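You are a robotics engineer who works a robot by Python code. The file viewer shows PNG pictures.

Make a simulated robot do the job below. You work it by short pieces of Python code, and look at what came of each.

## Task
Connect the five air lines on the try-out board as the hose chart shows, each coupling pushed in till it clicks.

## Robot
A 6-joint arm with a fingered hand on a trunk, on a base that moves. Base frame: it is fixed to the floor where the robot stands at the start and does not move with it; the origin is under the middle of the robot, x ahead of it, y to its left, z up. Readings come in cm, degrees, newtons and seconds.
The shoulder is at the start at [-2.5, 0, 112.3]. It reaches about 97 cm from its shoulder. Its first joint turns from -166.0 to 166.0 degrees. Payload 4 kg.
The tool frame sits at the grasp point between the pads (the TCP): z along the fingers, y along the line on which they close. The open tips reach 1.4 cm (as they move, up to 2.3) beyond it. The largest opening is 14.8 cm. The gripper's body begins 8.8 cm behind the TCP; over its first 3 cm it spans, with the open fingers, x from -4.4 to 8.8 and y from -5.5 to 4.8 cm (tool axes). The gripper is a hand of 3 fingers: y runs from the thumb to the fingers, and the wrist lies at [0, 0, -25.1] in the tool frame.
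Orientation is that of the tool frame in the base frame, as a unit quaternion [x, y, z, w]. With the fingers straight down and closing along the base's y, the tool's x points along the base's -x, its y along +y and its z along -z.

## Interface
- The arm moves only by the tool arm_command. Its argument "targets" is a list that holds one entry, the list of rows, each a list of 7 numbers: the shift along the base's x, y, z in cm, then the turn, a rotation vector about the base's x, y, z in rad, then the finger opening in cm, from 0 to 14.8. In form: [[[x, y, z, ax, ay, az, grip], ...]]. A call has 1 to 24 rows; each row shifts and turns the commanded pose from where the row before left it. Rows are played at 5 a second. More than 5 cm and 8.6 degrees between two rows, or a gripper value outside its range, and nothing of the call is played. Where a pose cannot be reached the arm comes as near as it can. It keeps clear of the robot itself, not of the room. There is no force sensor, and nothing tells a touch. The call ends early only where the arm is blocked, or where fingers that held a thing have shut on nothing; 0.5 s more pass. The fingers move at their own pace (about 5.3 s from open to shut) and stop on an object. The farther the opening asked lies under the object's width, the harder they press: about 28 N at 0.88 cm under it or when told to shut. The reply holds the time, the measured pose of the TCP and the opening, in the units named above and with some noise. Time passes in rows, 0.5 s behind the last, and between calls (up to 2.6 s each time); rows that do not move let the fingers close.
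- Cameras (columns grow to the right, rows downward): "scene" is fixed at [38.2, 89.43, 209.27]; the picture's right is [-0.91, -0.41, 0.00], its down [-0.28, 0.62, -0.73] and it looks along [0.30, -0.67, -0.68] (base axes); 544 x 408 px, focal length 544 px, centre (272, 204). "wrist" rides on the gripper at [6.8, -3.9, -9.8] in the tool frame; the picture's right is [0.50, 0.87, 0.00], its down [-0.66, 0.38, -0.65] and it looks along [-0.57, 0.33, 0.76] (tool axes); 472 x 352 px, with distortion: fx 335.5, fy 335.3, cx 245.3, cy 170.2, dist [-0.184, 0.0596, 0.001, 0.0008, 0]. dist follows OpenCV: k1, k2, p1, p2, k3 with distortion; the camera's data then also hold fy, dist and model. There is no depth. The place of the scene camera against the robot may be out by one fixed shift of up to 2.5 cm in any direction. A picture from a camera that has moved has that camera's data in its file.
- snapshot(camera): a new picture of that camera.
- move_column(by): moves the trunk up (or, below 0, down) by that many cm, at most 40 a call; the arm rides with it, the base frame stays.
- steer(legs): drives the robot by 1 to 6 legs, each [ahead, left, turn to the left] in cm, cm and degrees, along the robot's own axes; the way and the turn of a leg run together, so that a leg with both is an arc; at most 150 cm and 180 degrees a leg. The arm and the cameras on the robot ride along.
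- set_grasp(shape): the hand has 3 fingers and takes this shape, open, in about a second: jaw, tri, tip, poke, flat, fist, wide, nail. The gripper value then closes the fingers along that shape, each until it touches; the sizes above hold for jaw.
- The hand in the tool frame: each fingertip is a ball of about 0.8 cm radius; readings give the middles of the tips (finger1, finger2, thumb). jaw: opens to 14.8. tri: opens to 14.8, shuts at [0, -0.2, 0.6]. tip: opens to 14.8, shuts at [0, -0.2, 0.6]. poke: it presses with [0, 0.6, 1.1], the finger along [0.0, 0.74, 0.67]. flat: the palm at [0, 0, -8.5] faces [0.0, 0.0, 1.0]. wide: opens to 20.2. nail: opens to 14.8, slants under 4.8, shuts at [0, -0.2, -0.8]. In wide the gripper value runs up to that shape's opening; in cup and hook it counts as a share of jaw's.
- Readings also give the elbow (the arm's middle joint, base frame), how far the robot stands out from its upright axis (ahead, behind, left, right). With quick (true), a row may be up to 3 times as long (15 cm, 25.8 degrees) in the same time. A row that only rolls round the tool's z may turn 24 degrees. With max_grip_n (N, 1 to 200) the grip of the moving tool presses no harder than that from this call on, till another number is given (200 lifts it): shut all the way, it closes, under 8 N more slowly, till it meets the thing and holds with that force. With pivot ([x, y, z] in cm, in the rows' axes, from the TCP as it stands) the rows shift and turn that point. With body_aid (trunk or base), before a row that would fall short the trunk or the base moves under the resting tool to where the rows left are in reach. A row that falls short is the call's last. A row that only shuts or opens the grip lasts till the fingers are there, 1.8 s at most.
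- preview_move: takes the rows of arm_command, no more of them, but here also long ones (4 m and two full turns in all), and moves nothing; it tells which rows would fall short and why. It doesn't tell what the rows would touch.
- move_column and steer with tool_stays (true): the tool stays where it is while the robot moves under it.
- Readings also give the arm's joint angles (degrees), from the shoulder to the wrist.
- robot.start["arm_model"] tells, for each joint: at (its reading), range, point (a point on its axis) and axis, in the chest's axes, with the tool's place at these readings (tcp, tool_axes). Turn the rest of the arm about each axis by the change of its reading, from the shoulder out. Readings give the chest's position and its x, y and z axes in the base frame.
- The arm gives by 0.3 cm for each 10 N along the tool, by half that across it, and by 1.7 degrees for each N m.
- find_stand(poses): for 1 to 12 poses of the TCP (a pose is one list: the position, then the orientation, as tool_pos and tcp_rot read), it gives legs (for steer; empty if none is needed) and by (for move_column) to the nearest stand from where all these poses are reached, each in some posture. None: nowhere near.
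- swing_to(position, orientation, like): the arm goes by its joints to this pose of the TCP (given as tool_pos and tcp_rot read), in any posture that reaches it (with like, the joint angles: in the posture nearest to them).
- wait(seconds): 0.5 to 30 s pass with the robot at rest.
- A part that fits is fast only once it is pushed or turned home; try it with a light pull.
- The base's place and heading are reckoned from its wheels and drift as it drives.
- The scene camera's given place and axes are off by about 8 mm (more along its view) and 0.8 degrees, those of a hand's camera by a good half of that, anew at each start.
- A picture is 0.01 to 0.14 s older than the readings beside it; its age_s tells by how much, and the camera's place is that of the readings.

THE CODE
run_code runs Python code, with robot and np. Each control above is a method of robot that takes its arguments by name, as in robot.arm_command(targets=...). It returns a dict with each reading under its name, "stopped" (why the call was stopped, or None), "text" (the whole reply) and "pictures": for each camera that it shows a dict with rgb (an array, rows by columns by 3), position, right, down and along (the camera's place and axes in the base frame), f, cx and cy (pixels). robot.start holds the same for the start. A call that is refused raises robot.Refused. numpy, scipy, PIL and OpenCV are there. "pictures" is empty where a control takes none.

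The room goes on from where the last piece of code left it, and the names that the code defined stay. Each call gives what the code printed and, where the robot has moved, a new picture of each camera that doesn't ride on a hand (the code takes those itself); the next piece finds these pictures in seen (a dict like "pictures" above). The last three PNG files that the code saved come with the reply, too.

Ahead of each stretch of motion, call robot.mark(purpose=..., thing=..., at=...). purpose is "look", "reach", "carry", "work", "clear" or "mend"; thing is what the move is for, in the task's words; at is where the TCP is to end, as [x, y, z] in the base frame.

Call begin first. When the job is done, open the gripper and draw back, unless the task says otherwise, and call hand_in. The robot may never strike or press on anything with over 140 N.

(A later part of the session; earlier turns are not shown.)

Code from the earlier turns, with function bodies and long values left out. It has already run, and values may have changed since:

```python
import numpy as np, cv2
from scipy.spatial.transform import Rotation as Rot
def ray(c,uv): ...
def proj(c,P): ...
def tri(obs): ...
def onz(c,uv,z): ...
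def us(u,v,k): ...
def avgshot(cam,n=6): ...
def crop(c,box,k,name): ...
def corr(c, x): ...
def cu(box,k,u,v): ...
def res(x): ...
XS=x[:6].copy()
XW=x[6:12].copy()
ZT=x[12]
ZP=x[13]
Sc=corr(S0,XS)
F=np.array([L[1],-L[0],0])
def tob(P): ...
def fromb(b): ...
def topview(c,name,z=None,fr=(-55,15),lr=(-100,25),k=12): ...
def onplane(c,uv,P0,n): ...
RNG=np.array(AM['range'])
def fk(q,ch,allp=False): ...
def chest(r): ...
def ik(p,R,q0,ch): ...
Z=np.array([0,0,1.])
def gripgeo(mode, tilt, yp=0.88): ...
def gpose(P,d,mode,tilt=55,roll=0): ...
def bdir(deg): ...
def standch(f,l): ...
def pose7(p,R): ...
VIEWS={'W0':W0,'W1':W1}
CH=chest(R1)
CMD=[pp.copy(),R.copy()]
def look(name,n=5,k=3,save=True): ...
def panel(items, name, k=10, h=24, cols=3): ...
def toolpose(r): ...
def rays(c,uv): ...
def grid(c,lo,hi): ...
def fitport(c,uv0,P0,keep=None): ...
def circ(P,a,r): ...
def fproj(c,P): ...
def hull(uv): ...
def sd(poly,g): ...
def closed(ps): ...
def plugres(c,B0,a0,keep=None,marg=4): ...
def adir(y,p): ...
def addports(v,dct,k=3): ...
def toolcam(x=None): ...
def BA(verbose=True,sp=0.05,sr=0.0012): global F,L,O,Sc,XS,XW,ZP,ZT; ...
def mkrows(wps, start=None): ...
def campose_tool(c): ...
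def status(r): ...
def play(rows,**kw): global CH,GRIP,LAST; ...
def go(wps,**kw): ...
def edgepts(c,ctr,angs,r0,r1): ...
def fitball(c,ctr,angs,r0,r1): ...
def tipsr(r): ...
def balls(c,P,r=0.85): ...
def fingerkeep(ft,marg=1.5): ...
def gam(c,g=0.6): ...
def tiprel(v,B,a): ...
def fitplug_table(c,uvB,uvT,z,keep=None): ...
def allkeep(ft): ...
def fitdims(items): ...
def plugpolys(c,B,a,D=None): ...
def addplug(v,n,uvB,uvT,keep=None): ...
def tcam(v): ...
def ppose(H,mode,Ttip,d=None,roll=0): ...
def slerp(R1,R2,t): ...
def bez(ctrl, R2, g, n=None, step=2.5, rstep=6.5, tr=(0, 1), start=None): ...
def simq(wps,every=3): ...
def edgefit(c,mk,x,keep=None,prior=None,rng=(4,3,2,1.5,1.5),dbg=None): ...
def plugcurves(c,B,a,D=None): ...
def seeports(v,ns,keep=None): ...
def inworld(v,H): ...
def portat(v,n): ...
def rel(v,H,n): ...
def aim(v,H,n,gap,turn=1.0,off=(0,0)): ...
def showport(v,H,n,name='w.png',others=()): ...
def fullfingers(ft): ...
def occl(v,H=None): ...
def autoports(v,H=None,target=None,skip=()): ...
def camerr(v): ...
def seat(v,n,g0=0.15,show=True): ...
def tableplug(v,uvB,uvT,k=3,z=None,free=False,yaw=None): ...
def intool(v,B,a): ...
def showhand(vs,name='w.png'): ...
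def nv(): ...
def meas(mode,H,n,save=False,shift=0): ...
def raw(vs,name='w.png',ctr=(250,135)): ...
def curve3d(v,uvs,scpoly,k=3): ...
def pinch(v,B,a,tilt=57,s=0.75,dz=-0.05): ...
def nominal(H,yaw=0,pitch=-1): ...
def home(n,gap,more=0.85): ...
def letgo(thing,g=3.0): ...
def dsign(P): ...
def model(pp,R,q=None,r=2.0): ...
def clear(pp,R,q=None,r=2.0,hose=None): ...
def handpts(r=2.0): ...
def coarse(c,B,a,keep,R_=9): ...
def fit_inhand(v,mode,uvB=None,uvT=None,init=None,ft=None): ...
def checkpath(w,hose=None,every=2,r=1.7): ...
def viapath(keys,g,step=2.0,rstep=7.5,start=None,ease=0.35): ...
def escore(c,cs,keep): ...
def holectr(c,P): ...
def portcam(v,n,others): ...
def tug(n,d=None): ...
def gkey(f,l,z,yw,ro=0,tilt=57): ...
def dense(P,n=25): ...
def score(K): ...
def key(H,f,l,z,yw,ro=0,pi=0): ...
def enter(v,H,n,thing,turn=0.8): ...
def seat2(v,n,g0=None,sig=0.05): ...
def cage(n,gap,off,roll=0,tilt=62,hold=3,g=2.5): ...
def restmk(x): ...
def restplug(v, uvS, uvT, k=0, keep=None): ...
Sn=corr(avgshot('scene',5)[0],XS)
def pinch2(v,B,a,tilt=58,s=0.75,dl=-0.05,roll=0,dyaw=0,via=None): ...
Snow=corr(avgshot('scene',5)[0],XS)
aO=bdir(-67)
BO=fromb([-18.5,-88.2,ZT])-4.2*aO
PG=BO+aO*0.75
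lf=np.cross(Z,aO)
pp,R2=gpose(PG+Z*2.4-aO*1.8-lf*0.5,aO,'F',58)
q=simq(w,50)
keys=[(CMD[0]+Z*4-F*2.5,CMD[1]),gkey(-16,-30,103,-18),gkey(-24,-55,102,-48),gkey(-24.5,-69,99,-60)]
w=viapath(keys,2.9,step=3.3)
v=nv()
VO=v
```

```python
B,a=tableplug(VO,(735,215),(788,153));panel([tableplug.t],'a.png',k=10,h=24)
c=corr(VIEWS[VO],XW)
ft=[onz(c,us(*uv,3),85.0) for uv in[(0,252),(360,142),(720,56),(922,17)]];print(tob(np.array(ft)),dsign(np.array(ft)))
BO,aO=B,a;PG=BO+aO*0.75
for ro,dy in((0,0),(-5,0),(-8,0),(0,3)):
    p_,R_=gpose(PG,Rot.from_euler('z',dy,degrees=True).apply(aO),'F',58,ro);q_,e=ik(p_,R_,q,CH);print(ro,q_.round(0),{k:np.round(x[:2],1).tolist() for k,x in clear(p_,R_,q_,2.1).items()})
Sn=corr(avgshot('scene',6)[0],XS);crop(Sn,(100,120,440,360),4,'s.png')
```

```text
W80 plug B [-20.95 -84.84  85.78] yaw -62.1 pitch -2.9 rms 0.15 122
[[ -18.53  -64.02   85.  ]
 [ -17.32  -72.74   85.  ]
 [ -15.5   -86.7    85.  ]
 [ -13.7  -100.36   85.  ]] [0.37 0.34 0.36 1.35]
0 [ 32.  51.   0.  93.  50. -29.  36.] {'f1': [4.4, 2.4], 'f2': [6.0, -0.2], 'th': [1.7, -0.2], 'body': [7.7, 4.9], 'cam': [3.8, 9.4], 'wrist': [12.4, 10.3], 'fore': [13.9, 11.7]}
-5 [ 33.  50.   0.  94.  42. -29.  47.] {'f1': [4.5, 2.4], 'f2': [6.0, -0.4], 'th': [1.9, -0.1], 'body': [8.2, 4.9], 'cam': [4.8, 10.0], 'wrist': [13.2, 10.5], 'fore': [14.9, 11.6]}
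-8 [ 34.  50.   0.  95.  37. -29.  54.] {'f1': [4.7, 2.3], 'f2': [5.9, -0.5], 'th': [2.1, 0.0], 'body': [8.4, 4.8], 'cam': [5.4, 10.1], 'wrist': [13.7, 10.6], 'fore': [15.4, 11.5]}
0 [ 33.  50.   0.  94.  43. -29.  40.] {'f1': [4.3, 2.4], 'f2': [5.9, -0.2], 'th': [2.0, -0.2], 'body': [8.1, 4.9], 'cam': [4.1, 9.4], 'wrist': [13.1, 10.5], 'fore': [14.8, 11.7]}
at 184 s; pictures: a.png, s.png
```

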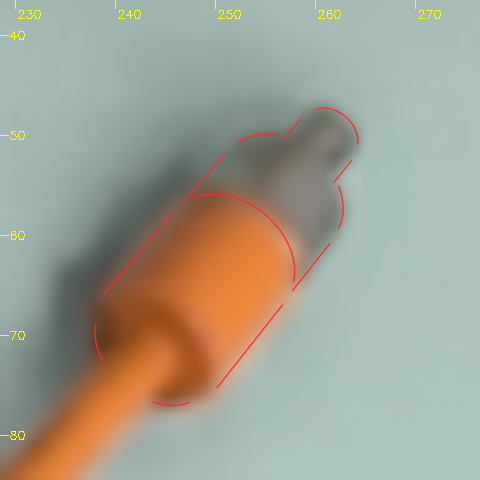

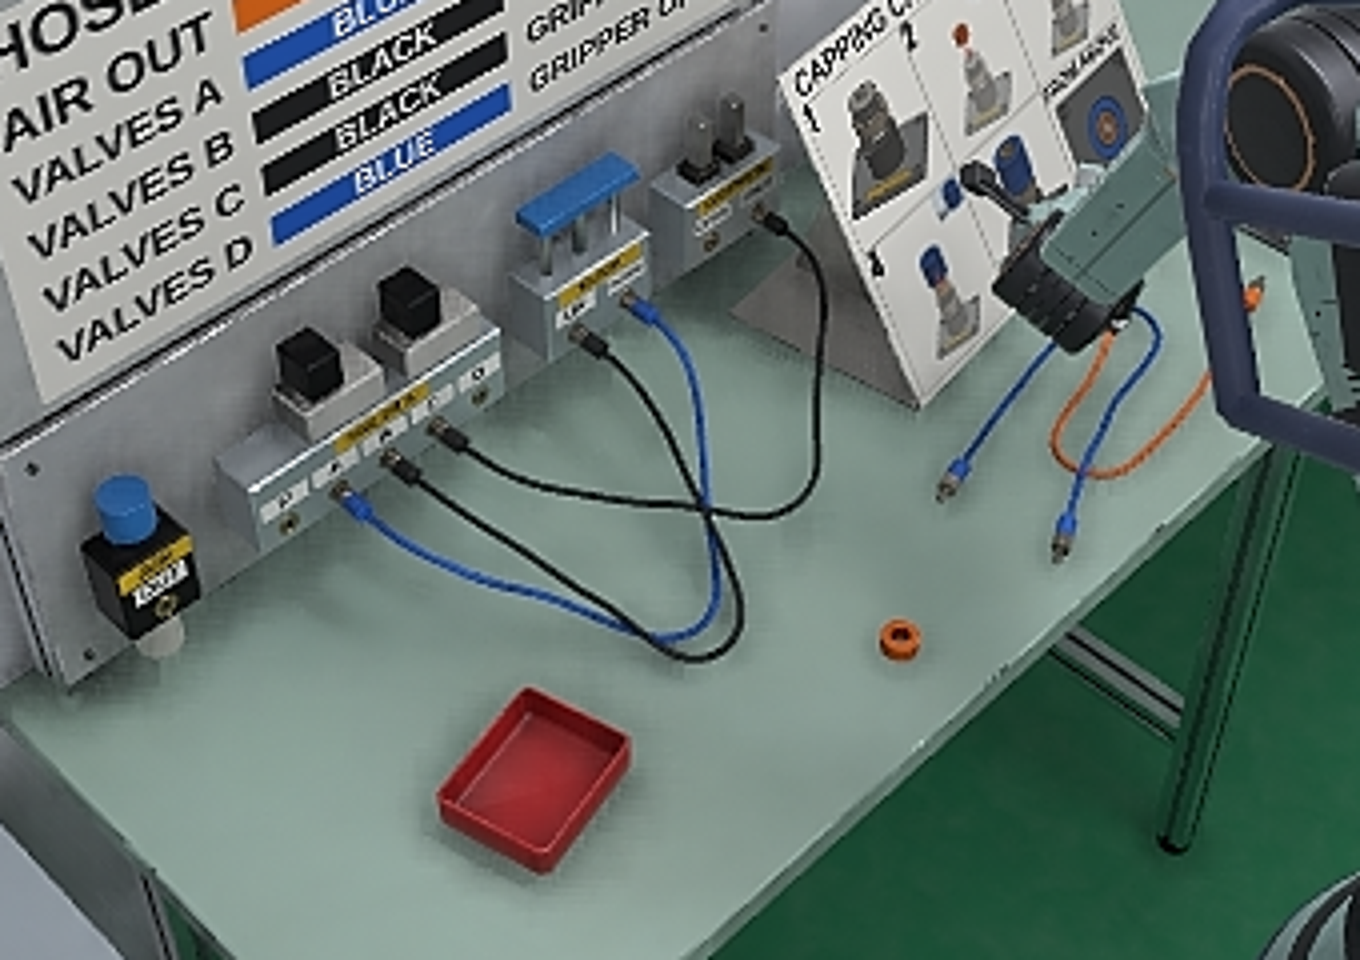

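```python
ah=aO*[1,1,0];ah/=np.linalg.norm(ah);lf=np.cross(Z,ah);pp,R2=gpose(PG+Z*2.3-ah*1.8-lf*0.5,ah,'F',58)
w=viapath([gkey(-23.2,-80,93,-62,0,58),(pp,R2)],2.9,step=3);checkpath(w,None,3,2.1)
r=go(w);v=nv();look(v);VK=v
c=corr(VIEWS[v],XW);B,a=tableplug(v,*coarse(c,BO,aO,occl(v),12),k=0);panel([tableplug.t],'a.png',k=5,h=50)
```

```text
0 [-24. -70. 100.] [ 18.  25.   0. 119.  63. -37.  31.] sign 9.8(th) table 12.8(th) board 19.5(cam) 
3 [-24. -76.  97.] [ 25.  32.   0. 113.  55. -36.  36.] sign 8.3(th) table 9.6(th) board 18.7(cam) 
6 [-23. -83.  91.] [ 30.  43.   0. 103.  48. -34.  40.] sign 5.2(th) table 4.4(f2) board 17.3(cam) 
8 [-22. -84.  89.] [ 31.  47.   0.  99.  46. -34.  41.] sign 3.7(th) table 2.1(f2) board 16.7(cam) 
t 186.5 stopped None tcp [-21.73 -84.1   89.09] err [ 0.17  0.01 -0.02] rot [0.21 0.02 0.05] w 2.88 tips [[1.87, 1.16, 0.63], [-2.03, 1.04, 0.61], [0.08, -2.17, 0.59]] q [30.9, 47.2, 0.0, 98.9, 46.5, -34.0, 40.6]
W81 plug B [-20.75 -84.7   85.78] yaw -62.1 pitch -2.8 rms 0.27 85
at 186 s; pictures: scene, w.png, a.png
```

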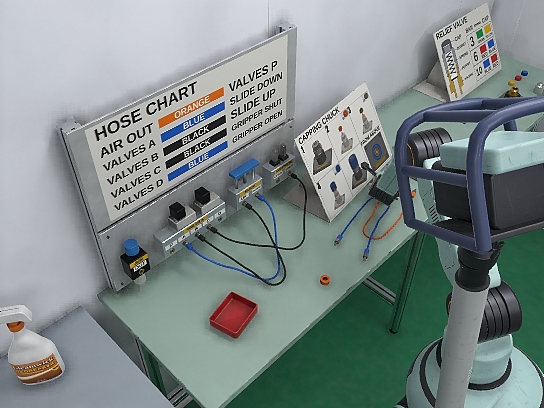

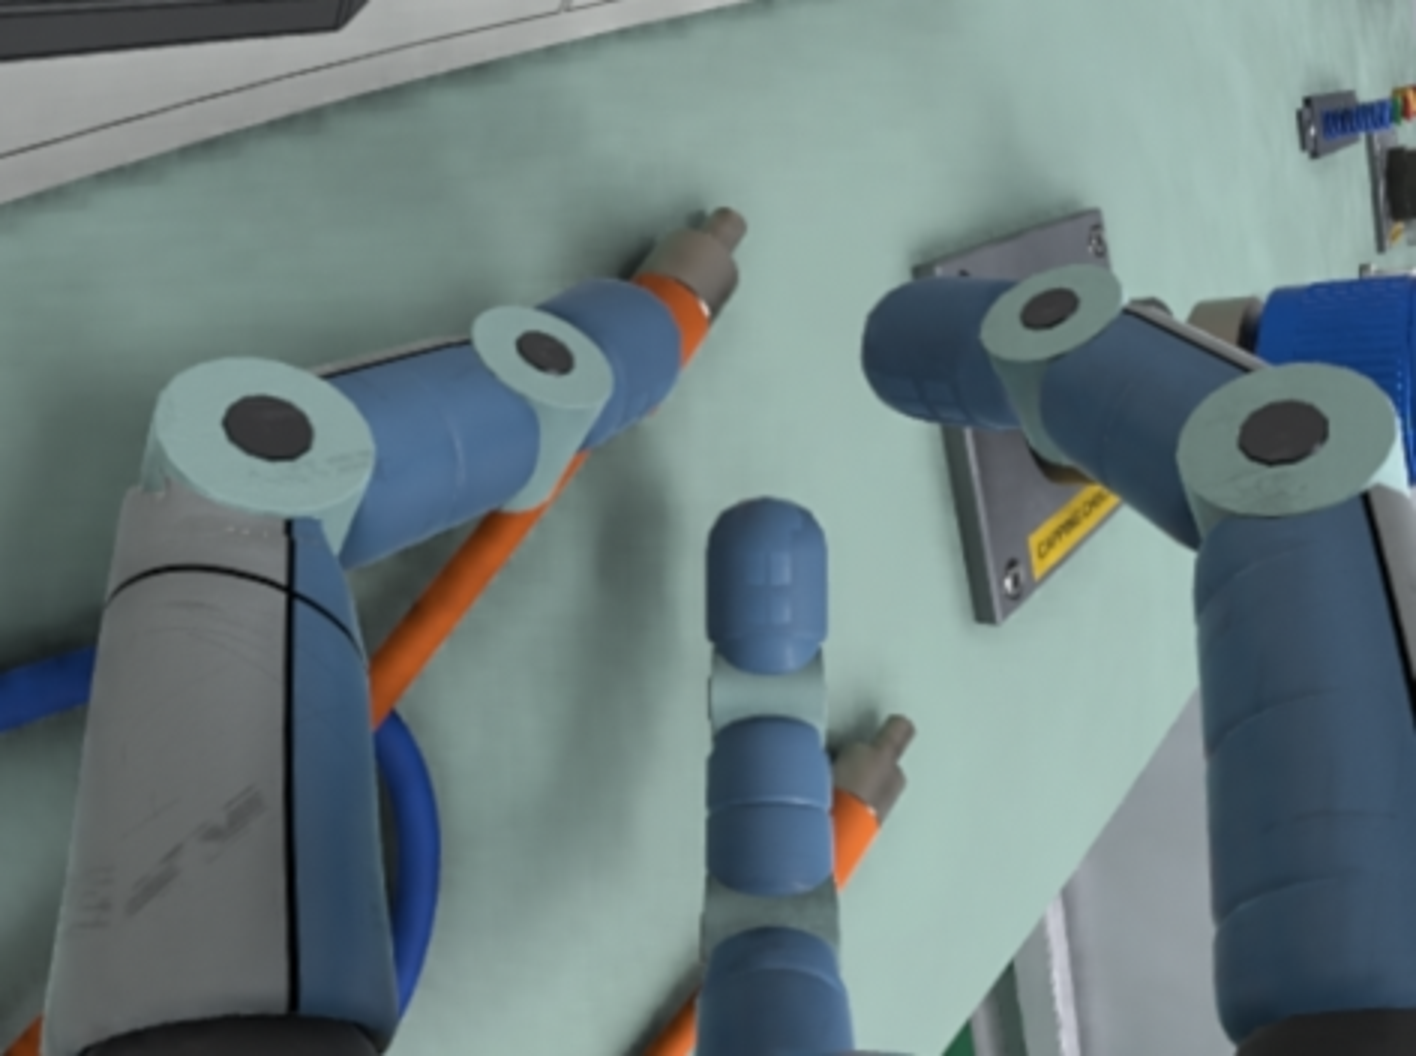

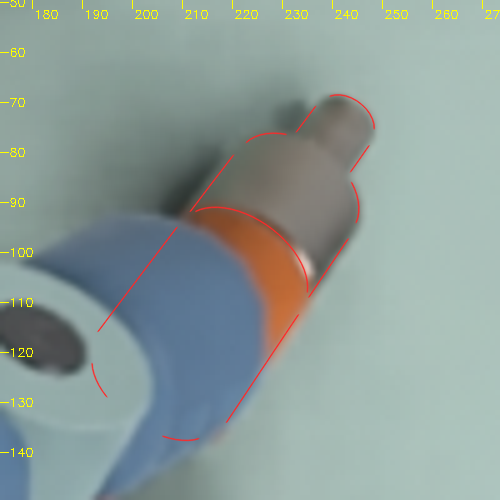

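```python
H=pinch(VK,B,a,tilt=58,dz=-0.08)
```

```text
t 188.3 stopped None tcp [-20.29 -85.33  86.78] err [ 0.26 -0.1   0.05] rot [ 0.12 -0.14 -0.03] w 2.16 tips [[0.83, 0.5, 0.25], [-1.17, 0.84, 0.42], [-0.04, -1.6, 0.45]] q [31.0, 51.7, 0.0, 93.6, 47.2, -33.5, 39.7]
camerr [ 0.18 -0.04  0.  ]
[1.33 0.04 1.64]
[ 0.71 -1.24  0.22]
[0.62 1.43 0.01]
W82 s 0.87 delta -0.12 yaw 1.6 pitch -7.1 tip [0.88 0.38 3.31] px [271.66  97.15] dists [1.45, 1.33, 1.37] rms 0.17 n 68
at 188 s; pictures: scene, w.png
```

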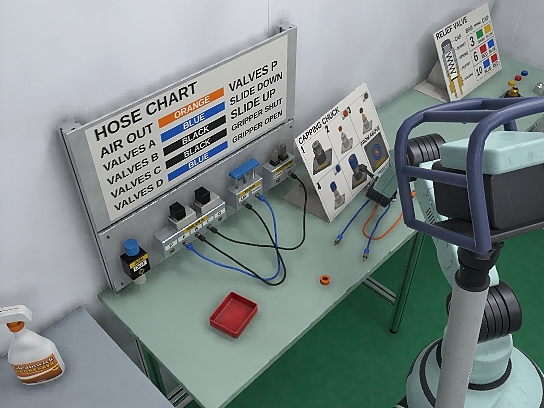

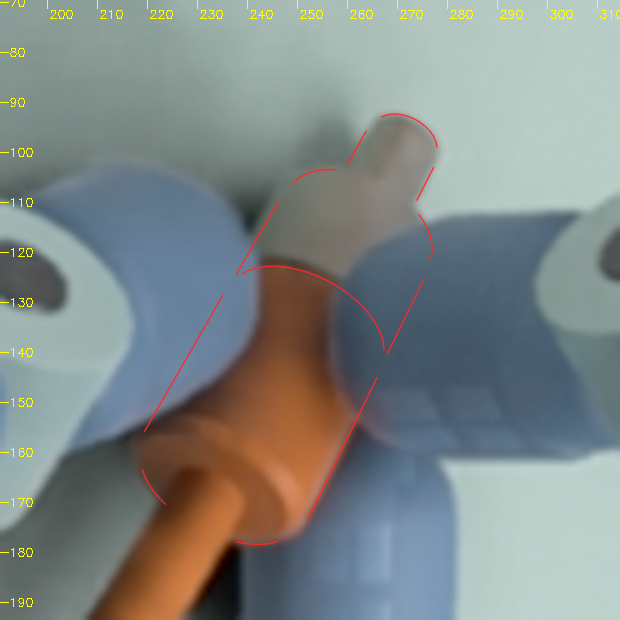

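```python
Hn=nominal(H,1,-3)
keys=[key(Hn,-19.5,-85,95,-62,0,8),key(Hn,-19.5,-70,111,-60,0,22),key(Hn,-18,-50,117,-55,0,25)]
w=viapath(keys,0.9,step=2.7);checkpath(w,None,3)
robot.mark(purpose='carry',thing='orange air line coupling to AIR OUT',at=list(map(float,key(Hn,-1.8,0,ZP,0)[0])))
keys2=[key(Hn,-17,-38,134,-35,0,32),key(Hn,-14,-22,146,-10,0,38),key(Hn,-6,-8,146,5,0,38),key(Hn,-5,-6,130,8,0,35),key(Hn,-6,-2,108,0,0,15),key(Hn,-1.8,0,ZP,0)]
w2=viapath(keys2,0.9,step=2.7,start=keys[-1]);print(len(w));q_=simq(w+w2,4)
```

```text
0 [-21. -85.  88.] [ 31.  50.   0.  95.  47. -34.  40.] sign 2.1(th) table 0.7(f2) board 15.5(cam) 
3 [-21. -83.  94.] [ 28.  43.   0. 103.  48. -41.  41.] sign 5.1(th) table 7.2(f2) board 16.2(cam) 
6 [-21. -78. 101.] [ 23.  35.   0. 109.  51. -49.  40.] sign 7.7(th) table 13.3(f2) board 16.7(cam) 
9 [-21. -73. 106.] [ 17.  28.   0. 115.  56. -55.  37.] sign 9.7(th) table 18.5(f2) board 17.2(cam) 
12 [-21. -67. 110.] [ 10.  23.   0. 119.  61. -62.  34.] sign 11.2(th) table 22.6(f2) board 17.7(cam) 
15 [-21. -60. 114.] [  0.  19.   0. 120.  67. -66.  30.] sign 12.1(th) table 25.5(f2) board 17.9(cam) 
18 [-20. -52. 116.] [ -9.  17.   0. 119.  74. -71.  25.] sign 13.8(th) table 27.5(f2) board 17.8(cam) 
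21 [-20. -47. 116.] [-16.  18.   0. 117.  79. -75.  23.] sign 15.8(th) table 27.8(wrist) board 17.6(cam) 
22
0 [-21. -85.  88.] [ 31.  50.   0.  95.  47. -34.  40.] 
4 [-21. -81.  96.] [ 27.  40.   0. 105.  49. -44.  40.] 
8 [-21. -75. 104.] [ 19.  31.   0. 113.  54. -53.  38.] 
12 [-21. -67. 110.] [ 10.  23.   0. 119.  61. -62.  34.] 
16 [-21. -57. 114.] [ -3.  18.   0. 120.  70. -68.  28.] 
20 [-20. -48. 116.] [-15.  18.   0. 117.  78. -74.  23.] 
24 [-20. -45. 121.] [-19.  12.   0. 118.  76. -74.  19.] 
28 [-20. -39. 130.] [-25.   3.   0. 117.  73. -71.   9.] 
32 [-19. -32. 138.] [-31.  -2.   0. 113.  69. -65.   2.] 
36 [-18. -24. 144.] [-35.  -3.   0. 105.  64. -55.  -2.] 
40 [-13. -14. 145.] [-37.   6.   0.  95.  59. -46.   1.] 
44 [ -9.  -7. 141.] [-36.  15.   0.  87.  50. -38.   9.] 
48 [ -8.  -7. 131.] [-35.  20.   0.  95.  40. -46.  24.] 
52 [ -9.  -5. 120.] [-38.  28.   0.  96.  47. -50.  23.] 
56 [ -9.  -2. 110.] [-41.  36.   0.  91.  61. -49.  16.] 
60 [ -7.  -1. 100.] [-40.  47.   0.  81.  74. -40.   7.] 
63 [-5. -0. 95.] [-38.  54.   0.  71.  84. -35.  -4.] 
max step 6.2
at 188 s; pictures: none, as the robot has not moved
```

```python
r=go(w);v=nv();look(v,k=2);Sn=corr(avgshot('scene',4)[0],XS);crop(Sn,(220,90,460,330),5,'s.png');H=fit_inhand(v,'F',init=H)
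```

```text
t 193.2 stopped None tcp [-19.75 -47.34 116.26] err [ 0.16 -0.04  0.02] rot [0.19 0.21 0.03] w 1.84 tips [[0.94, 0.46, 0.27], [-1.39, 0.82, 0.53], [-0.01, -1.64, 0.46]] q [-15.9, 18.3, 0.0, 116.5, 78.8, -74.9, 22.7]
W83 s 0.79 delta 0.03 yaw 3.1 pitch 8.1 tip [1.39 0.59 3.  ] px [282.36  93.74] dists [1.54, 1.41, 1.41] rms 0.38 n 72
at 194 s; pictures: scene, w.png, s.png
```

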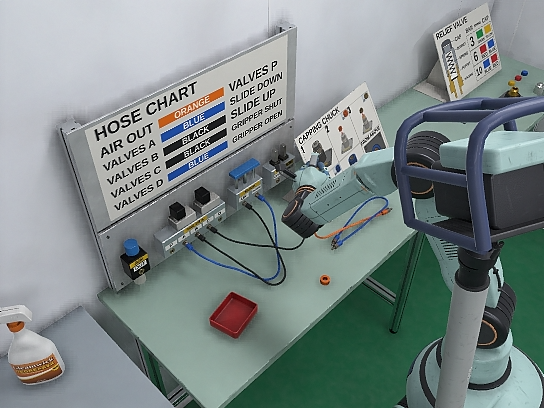

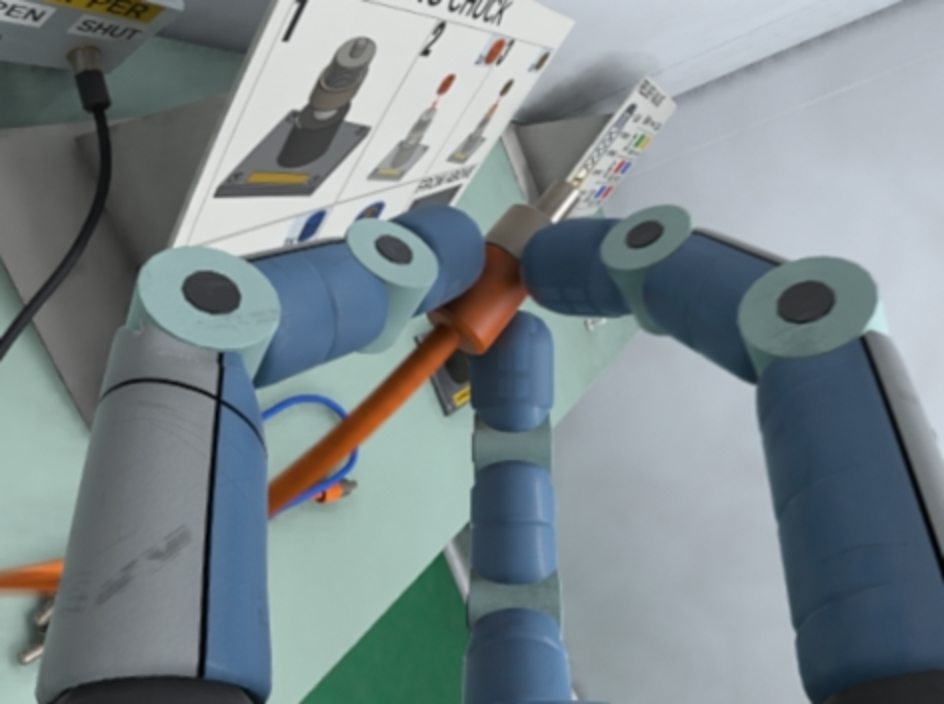

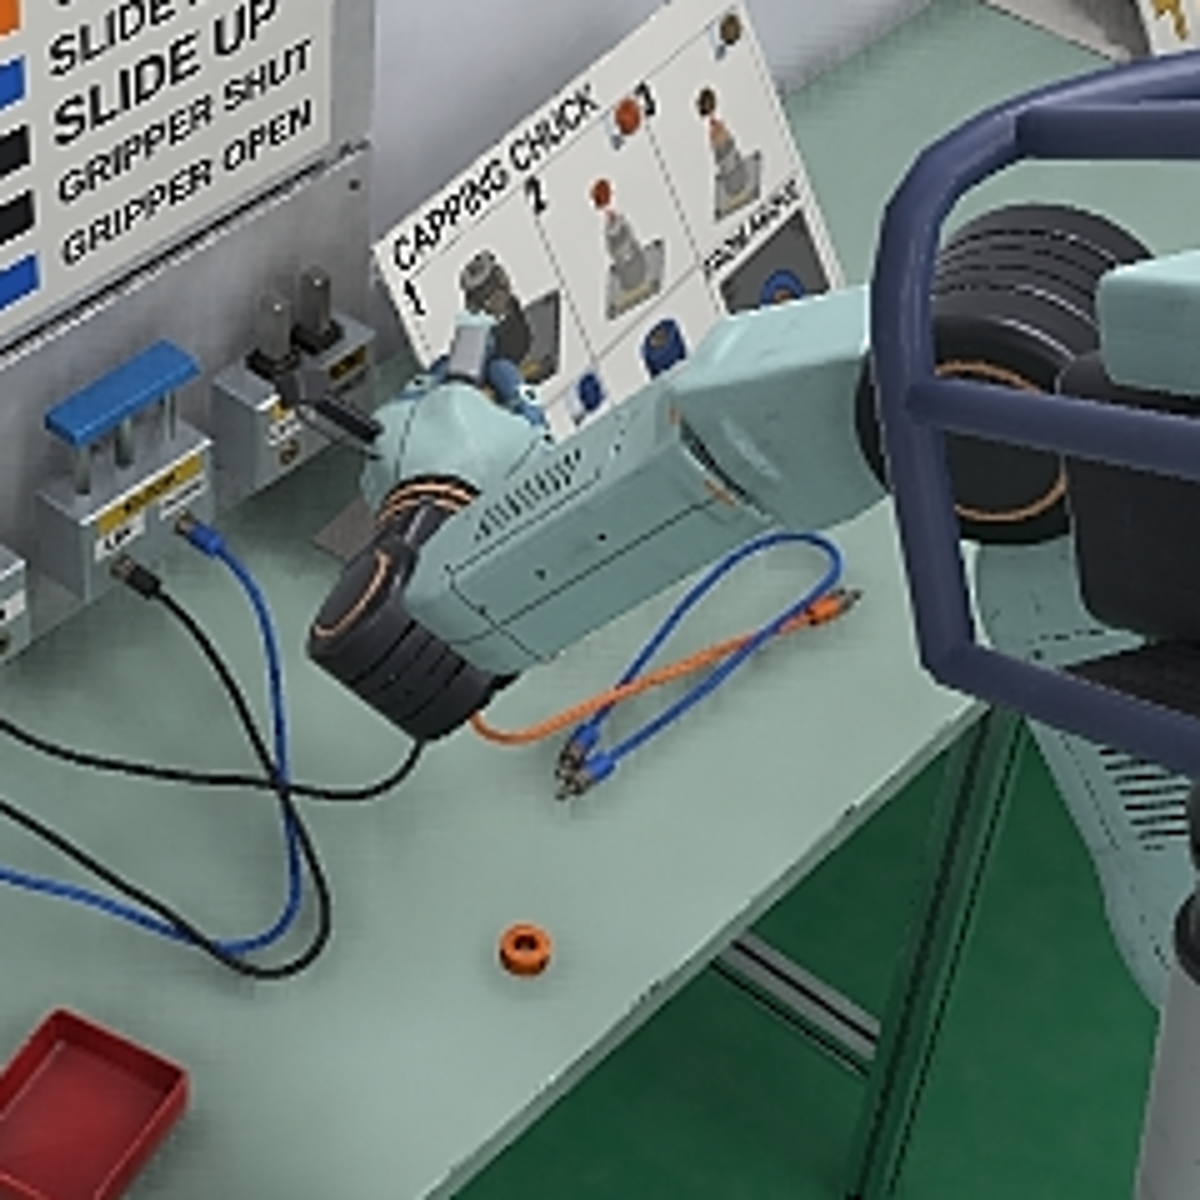

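```python
cw=corr(VIEWS[v],XW)
sc=lambda x,y:np.array(us(x,y,5))+[220,90]
for nm,a_,b_ in[('bn2 tip',(560,797),(22,659)),('bn1 tip',(560,776),(33,626)),('O2 tip',(860,594),(356,486)),('O2 back',(812,616),(320,494))]:
    print(nm,tob(onz(Sn,sc(*a_),ZT)),tob(onz(cw,us(*b_,2),ZT)))
crop(cw,(0,180,200,352),6,'a.png');topview(Sn,'top.png',fr=(-45,5),lr=(-95,-25),k=16)
```

```text
bn2 tip [-27.27 -48.94  85.71] [-27.35 -49.26  85.71]
bn1 tip [-26.15 -50.26  85.71] [-26.26 -50.36  85.71]
O2 tip [-29.65 -76.37  85.71] [-30.03 -76.97  85.71]
O2 back [-28.66 -72.49  85.71] [-28.89 -72.8   85.71]
at 194 s; pictures: a.png, top.png
```

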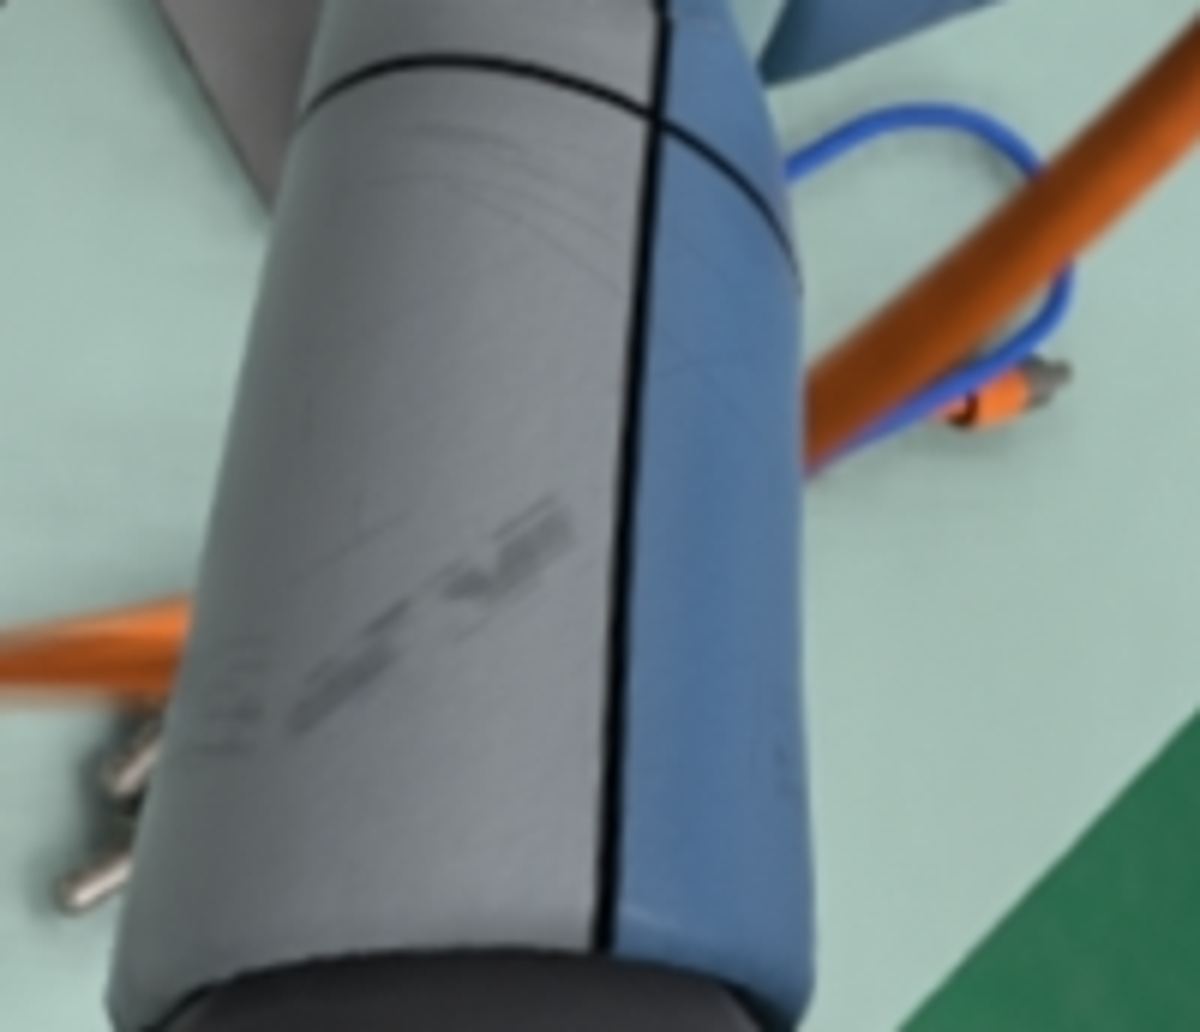

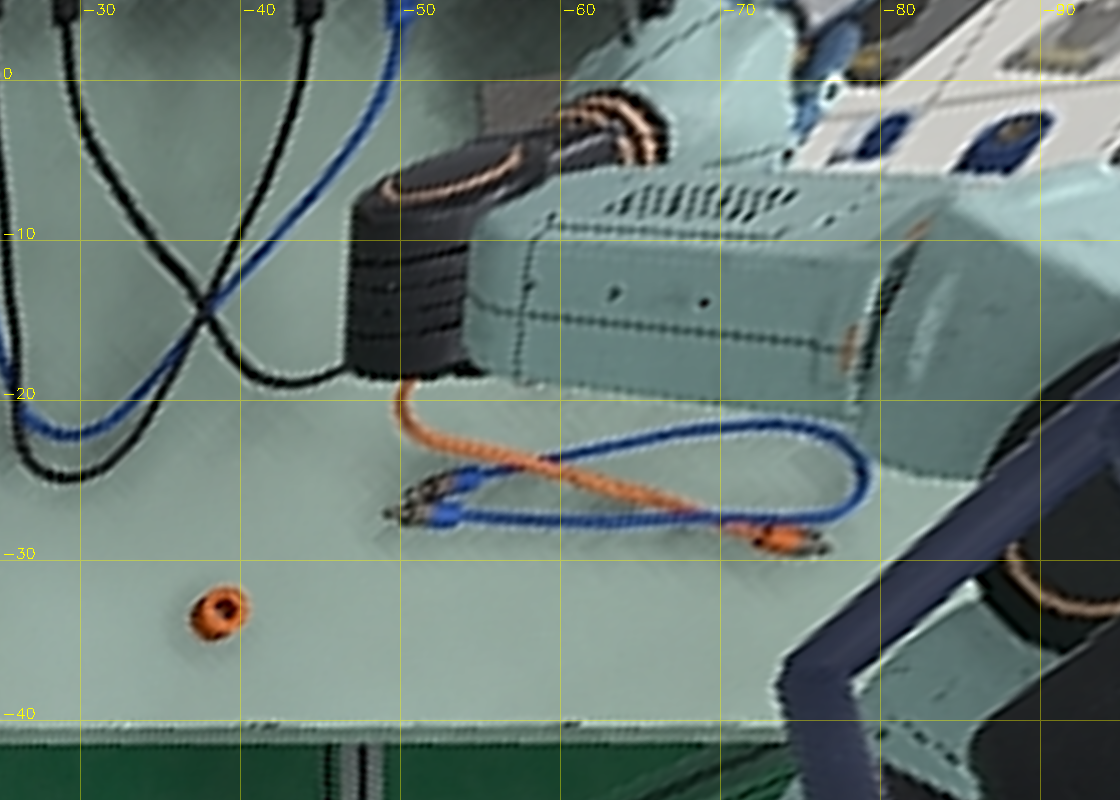

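```python
keys=[key(Hn,-17,-46,128,-48,0,32),key(Hn,-15.5,-42,139,-38,0,37)]
w=viapath(keys,0.9,step=2.5);simq(w,4)
r=go(w);v=nv();look(v,k=2);Sn=corr(avgshot('scene',4)[0],XS);crop(Sn,(220,90,460,330),5,'s.png');H=fit_inhand(v,'F',init=H)
```

```text
0 [-20. -47. 117.] [-16.  17.   0. 117.  78. -75.  22.] 
4 [-19. -44. 125.] [-19.  11.   0. 116.  75. -76.  16.] 
8 [-18. -42. 133.] [-21.   4.   0. 113.  70. -72.   8.] 
11 [-18. -40. 138.] [-22.   1.   0. 111.  68. -68.   4.] 
max step 1.9
t 199.6 stopped None tcp [-17.7  -40.14 137.5 ] err [ 0.23 -0.02 -0.07] rot [-0.13  0.06  0.  ] w 1.92 tips [[0.77, 0.6, 0.33], [-1.19, 0.78, 0.45], [0.03, -1.48, 0.4]] q [-21.6, 0.9, 0.0, 110.9, 67.6, -68.4, 4.4]
W84 s 0.81 delta 0.13 yaw 5.6 pitch 2.9 tip [1.29 0.35 3.16] px [276.43  91.35] dists [1.5, 1.29, 1.29] rms 0.30 n 62
at 200 s; pictures: scene, w.png, s.png
```

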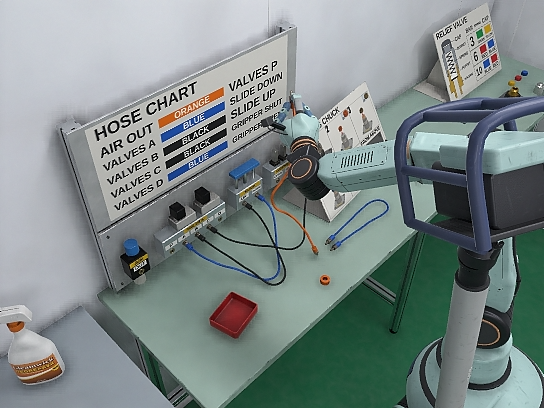

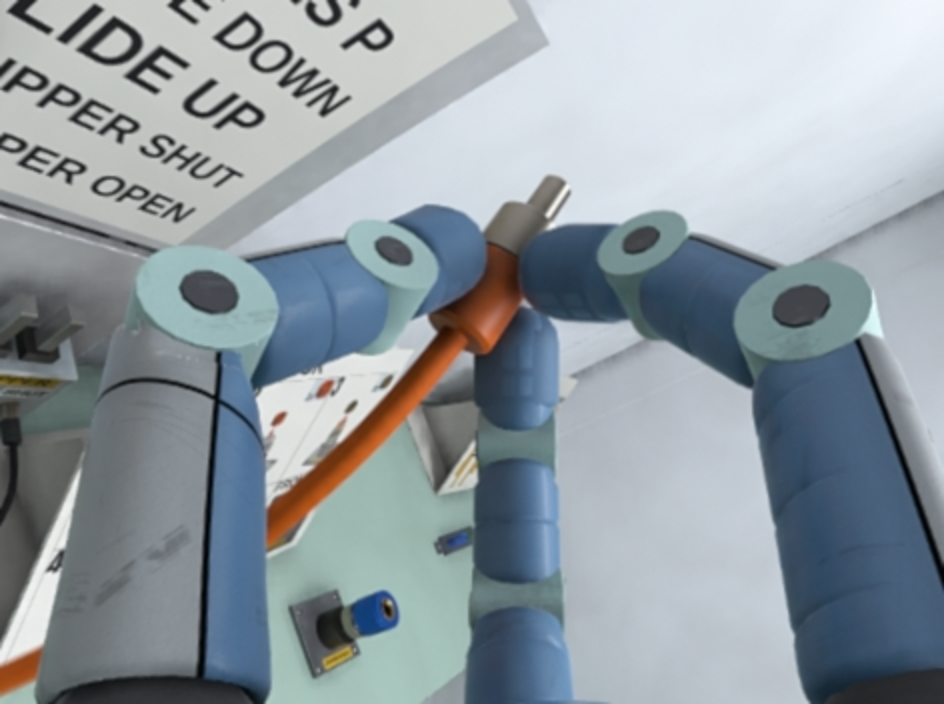

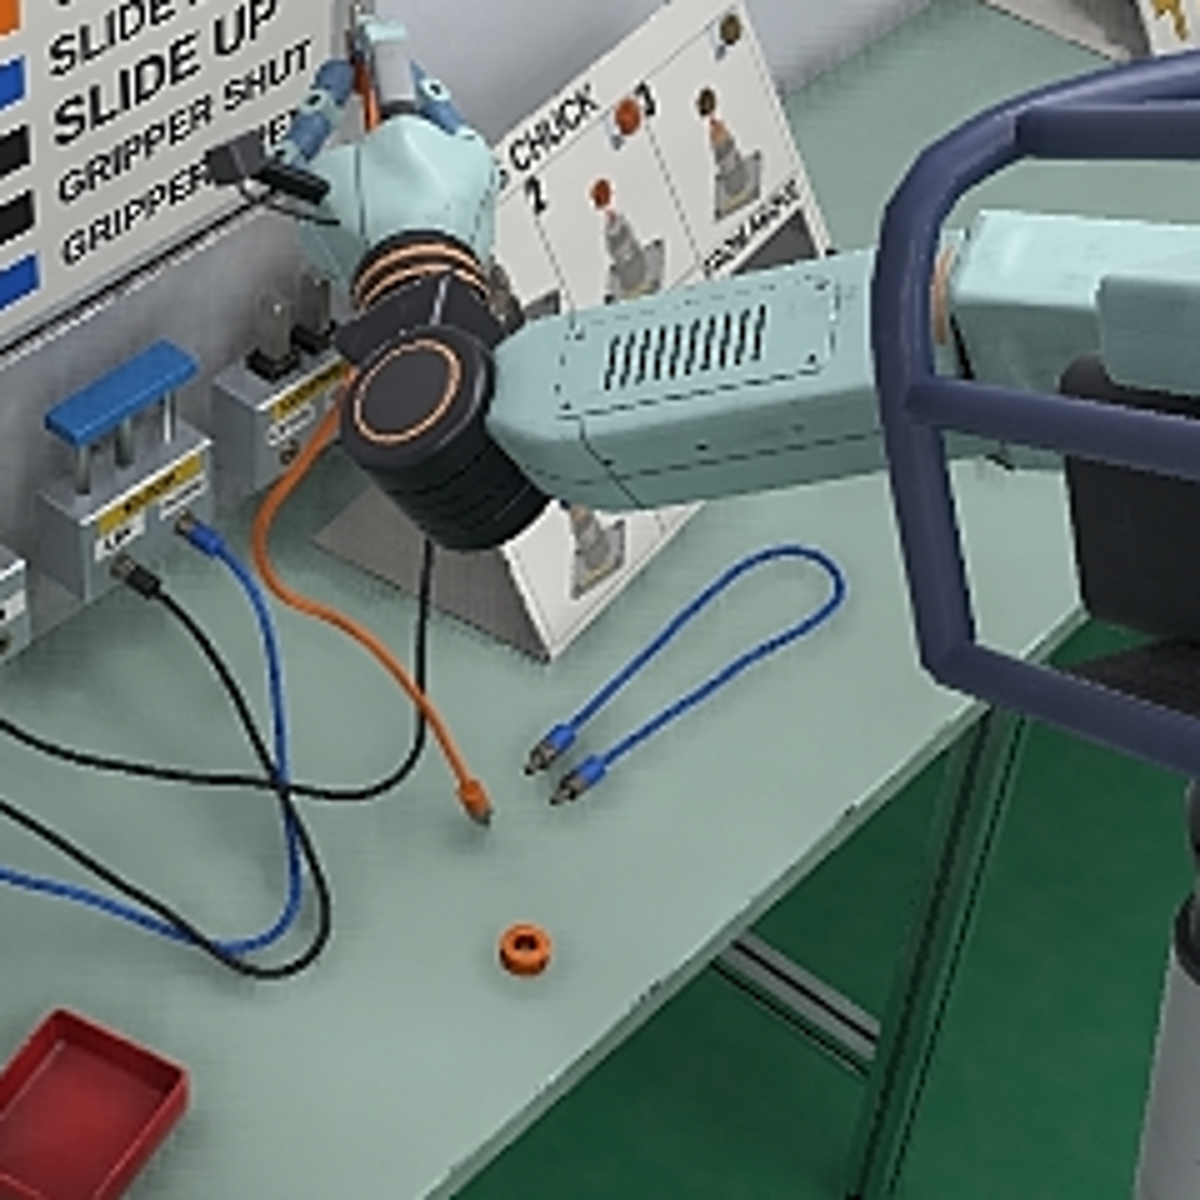

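```python
for z in(85.2,87,89,91): print(z,tob(onz(Sn,sc(488,822),z)))
for z in(105,110,115): print('apex',z,tob(onz(Sn,sc(262,555),z)))
print(tob(Sn['position']))
for nm,a_ in[('bn1 tip',(527,772)),('bn1 back',(567,730)),('bn2 tip',(552,803)),('bn2 back',(603,764))]: print(nm,tob(onz(Sn,sc(*a_),ZT)))
S2=corr(avgshot('scene',6)[0],XS);crop(S2,(290,220,360,290),12,'s.png')
```

```text
85.2 [-25.22 -44.7   85.2 ]
87 [-26.2  -43.44  87.  ]
89 [-27.29 -42.05  89.  ]
91 [-28.38 -40.65  91.  ]
apex 105 [-13.8  -36.86 105.  ]
apex 110 [-17.58 -33.09 110.  ]
apex 115 [-21.37 -29.31 115.  ]
[-92.86  42.04 209.46]
bn1 tip [-24.5  -49.08  85.71]
bn1 back [-23.95 -53.51  85.71]
bn2 tip [-27.24 -48.23  85.71]
bn2 back [-27.38 -52.88  85.71]
at 201 s; pictures: s.png
```

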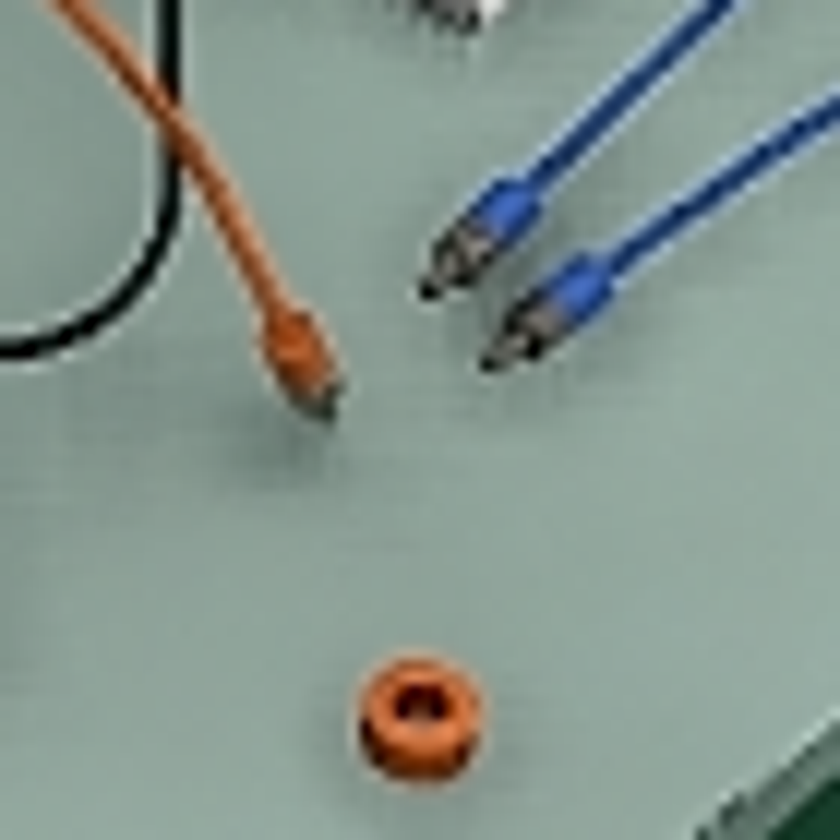

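```python
def hang(f,l,z,yw,pi=37):
    d=np.array([np.cos(np.radians(yw)),np.sin(np.radians(yw))]);lf=np.array([-d[1],d[0]]);t=np.array([f,l])+7.2*d+7.8*lf
    return key(Hn,t[0],t[1],z+52.4,yw,0,pi)
keys=[hang(-23,-30,92,-22),hang(-15,-12,92,4),hang(-6,-7,87,18)]
w=viapath(keys,0.9,step=2.4,rstep=5);print(len(w))
keys2=[key(Hn,-4,3,125,8,0,33),key(Hn,-6,2,110,-10,0,20),key(Hn,-5,0.5,99,-8,0,6),key(Hn,-1.8,0,ZP,0)]
w2=viapath(keys2,0.9,step=2.4,start=keys[-1]);checkpath(w+w2,None,3)
```

```text
23
0 [-18. -39. 138.] [-22.   0.   0. 111.  68. -68.   4.] sign 31.7(f2) table 43.7(wrist) board 15.7(th) 
3 [-17. -34. 141.] [-28.   0.   0. 107.  69. -67.  -1.] sign 36.2(f2) table 46.2(wrist) board 15.4(th) 
6 [-17. -27. 143.] [-34.   2.   0. 102.  70. -65.  -5.] sign 40.9(f2) table 48.3(wrist) board 14.7(th) 
9 [-16. -21. 143.] [-39.   5.   0.  98.  69. -62.  -6.] sign 44.7(f2) table 48.5(wrist) board 13.9(th) 
12 [-15. -14. 143.] [-42.   9.   0.  93.  67. -58.  -6.] sign 48.7(f2) table 48.5(wrist) board 12.9(th) 
15 [-13.  -7. 143.] [-43.  13.   0.  87.  65. -51.  -5.] sign 52.8(f2) table 48.5(wrist) board 11.3(th) 
18 [ -9.  -1. 142.] [-41.  19.   0.  80.  57. -39.   1.] sign 55.7(f2) table 47.5(wrist) board 7.8(f2) 
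21 [ -5.   1. 138.] [-37.  26.   0.  74.  44. -30.  14.] sign 53.9(wrist) table 44.4(wrist) board 3.3(f2) 
24 [ -5.   2. 136.] [-38.  27.   0.  76.  42. -33.  17.] sign 53.5(wrist) table 41.8(wrist) board 3.2(f2) 
27 [ -6.   2. 129.] [-40.  30.   0.  81.  44. -43.  18.] sign 53.7(f2) table 35.7(wrist) board 4.7(f2) 
30 [ -8.   3. 122.] [-43.  35.   0.  83.  52. -51.  15.] sign 53.1(f2) table 30.0(wrist) board 6.1(f2) 
33 [ -9.   3. 115.] [-46.  42.   0.  78.  66. -59.   9.] sign 53.5(f2) table 25.4(wrist) board 7.4(f1) 
36 [ -9.   2. 108.] [-47.  49.   0.  72.  80. -60.   3.] sign 54.1(f2) table 20.1(f2) board 7.6(f1) 
39 [ -9.   1. 101.] [-44.  51.   0.  72.  85. -52.   1.] sign 52.8(f2) table 13.9(f2) board 6.7(f1) 
42 [-6.  0. 95.] [-39.  53.   0.  72.  83. -37.  -2.] sign 51.1(f2) table 8.6(f2) board 3.6(f1) 
43 [-5. -0. 95.] [-38.  54.   0.  71.  84. -35.  -4.] sign 50.7(fore) table 8.0(f2) board 3.0(f1)
at 201 s; pictures: none, as the robot has not moved
```

```python
r=go(w);v=nv();look(v,k=2);Sn=corr(avgshot('scene',4)[0],XS);crop(Sn,(50,110,290,350),5,'s.png');H=fit_inhand(v,'F',init=H)
```

```text
t 205.9 stopped None tcp [ -4.33   1.74 137.85] err [ 0.15  0.06 -0.12] rot [-0.11  0.05  0.08] w 1.9 tips [[0.96, 0.68, 0.34], [-1.27, 0.8, 0.57], [0.03, -1.48, 0.4]] q [-36.4, 26.8, 0.0, 72.7, 41.1, -28.8, 16.6]
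W85 s 0.85 delta 0.14 yaw 3.0 pitch 8.0 tip [1.35 0.59 3.01] px [281.96  94.26] dists [1.61, 1.32, 1.32] rms 0.17 n 70
at 207 s; pictures: scene, w.png, s.png
```

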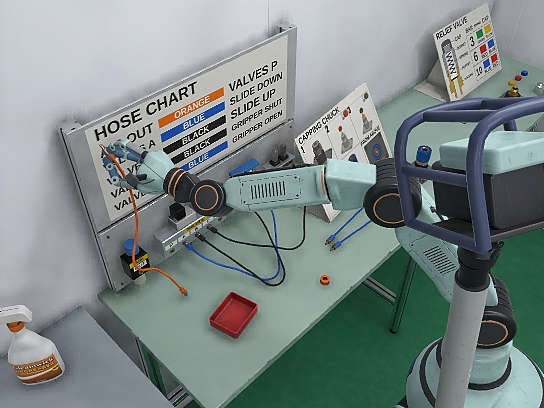

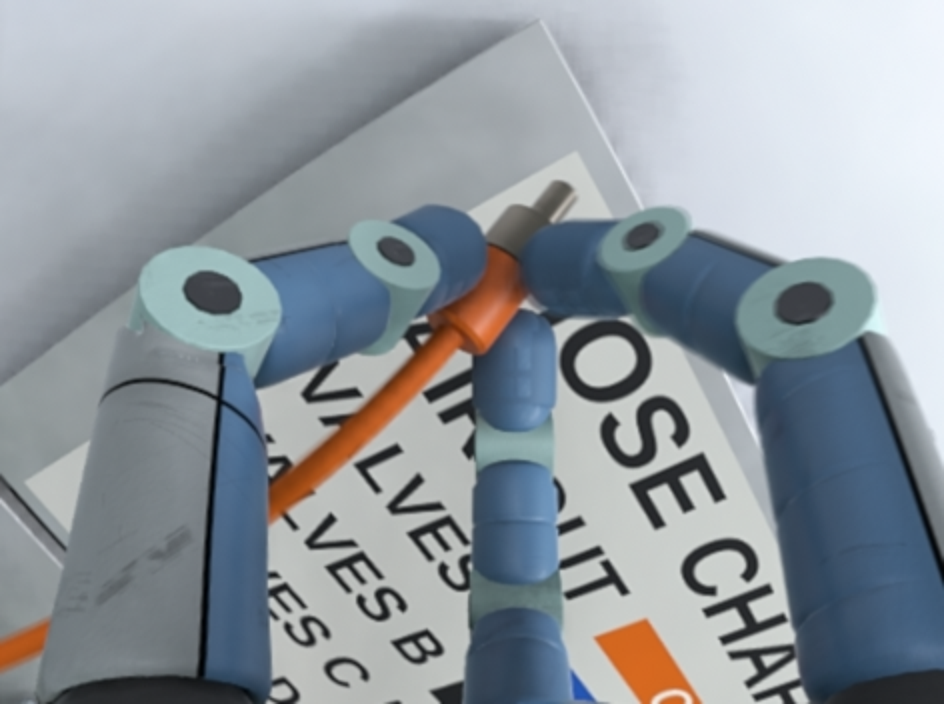

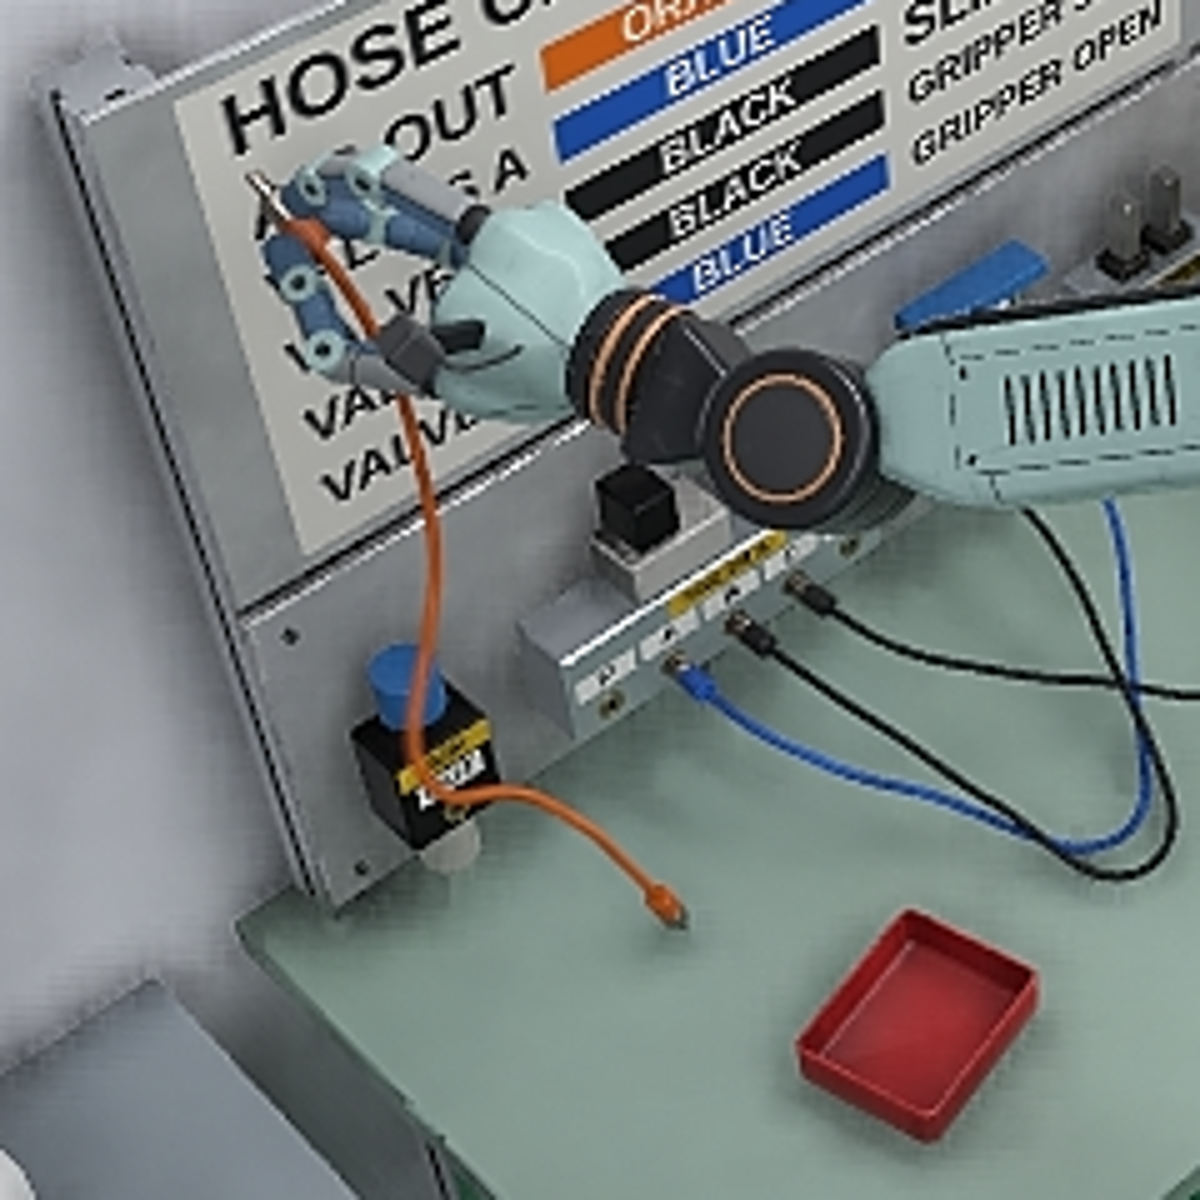

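```python
sc=lambda x,y:np.array(us(x,y,5))+[50,110]
print(tob(onz(Sn,sc(686,928),87)))
keys2=[key(Hn,-3.5,2,125,10,0,33),key(Hn,-5.5,1,112,-2,0,20),key(Hn,-6,0.5,103,-6,0,9)]
w2=viapath(keys2,0.9,step=2.4);simq(w2,5)
r=go(w2);v=nv();look(v,k=2);Sn=corr(avgshot('scene',4)[0],XS);crop(Sn,(50,160,290,400),5,'s.png');H=fit_inhand(v,'F',init=H)
```

```text
[-10.55  -6.5   87.  ]
0 [ -5.   2. 137.] [-37.  27.   0.  74.  41. -30.  17.] 
5 [ -6.   1. 126.] [-39.  31.   0.  84.  42. -44.  21.] 
10 [ -8.   1. 115.] [-44.  38.   0.  84.  61. -52.  13.] 
15 [ -9.   1. 104.] [-44.  46.   0.  79.  79. -50.   5.] 
16 [ -9.   1. 103.] [-44.  46.   0.  78.  80. -49.   4.] 
max step 4.7
t 211.4 stopped None tcp [ -9.13   0.78 103.09] err [ 0.24 -0.06 -0.09] rot [-0.23  0.12  0.2 ] w 1.89 tips [[0.78, 0.37, 0.32], [-1.2, 0.8, 0.37], [0.03, -1.48, 0.4]] q [-44.0, 46.6, 0.0, 78.0, 80.2, -49.2, 3.6]
W86 s 0.79 delta 0.19 yaw 4.5 pitch 7.5 tip [1.4  0.5  3.01] px [280.9   92.55] dists [1.37, 1.31, 1.3] rms 0.27 n 64
at 212 s; pictures: scene, w.png, s.png
```

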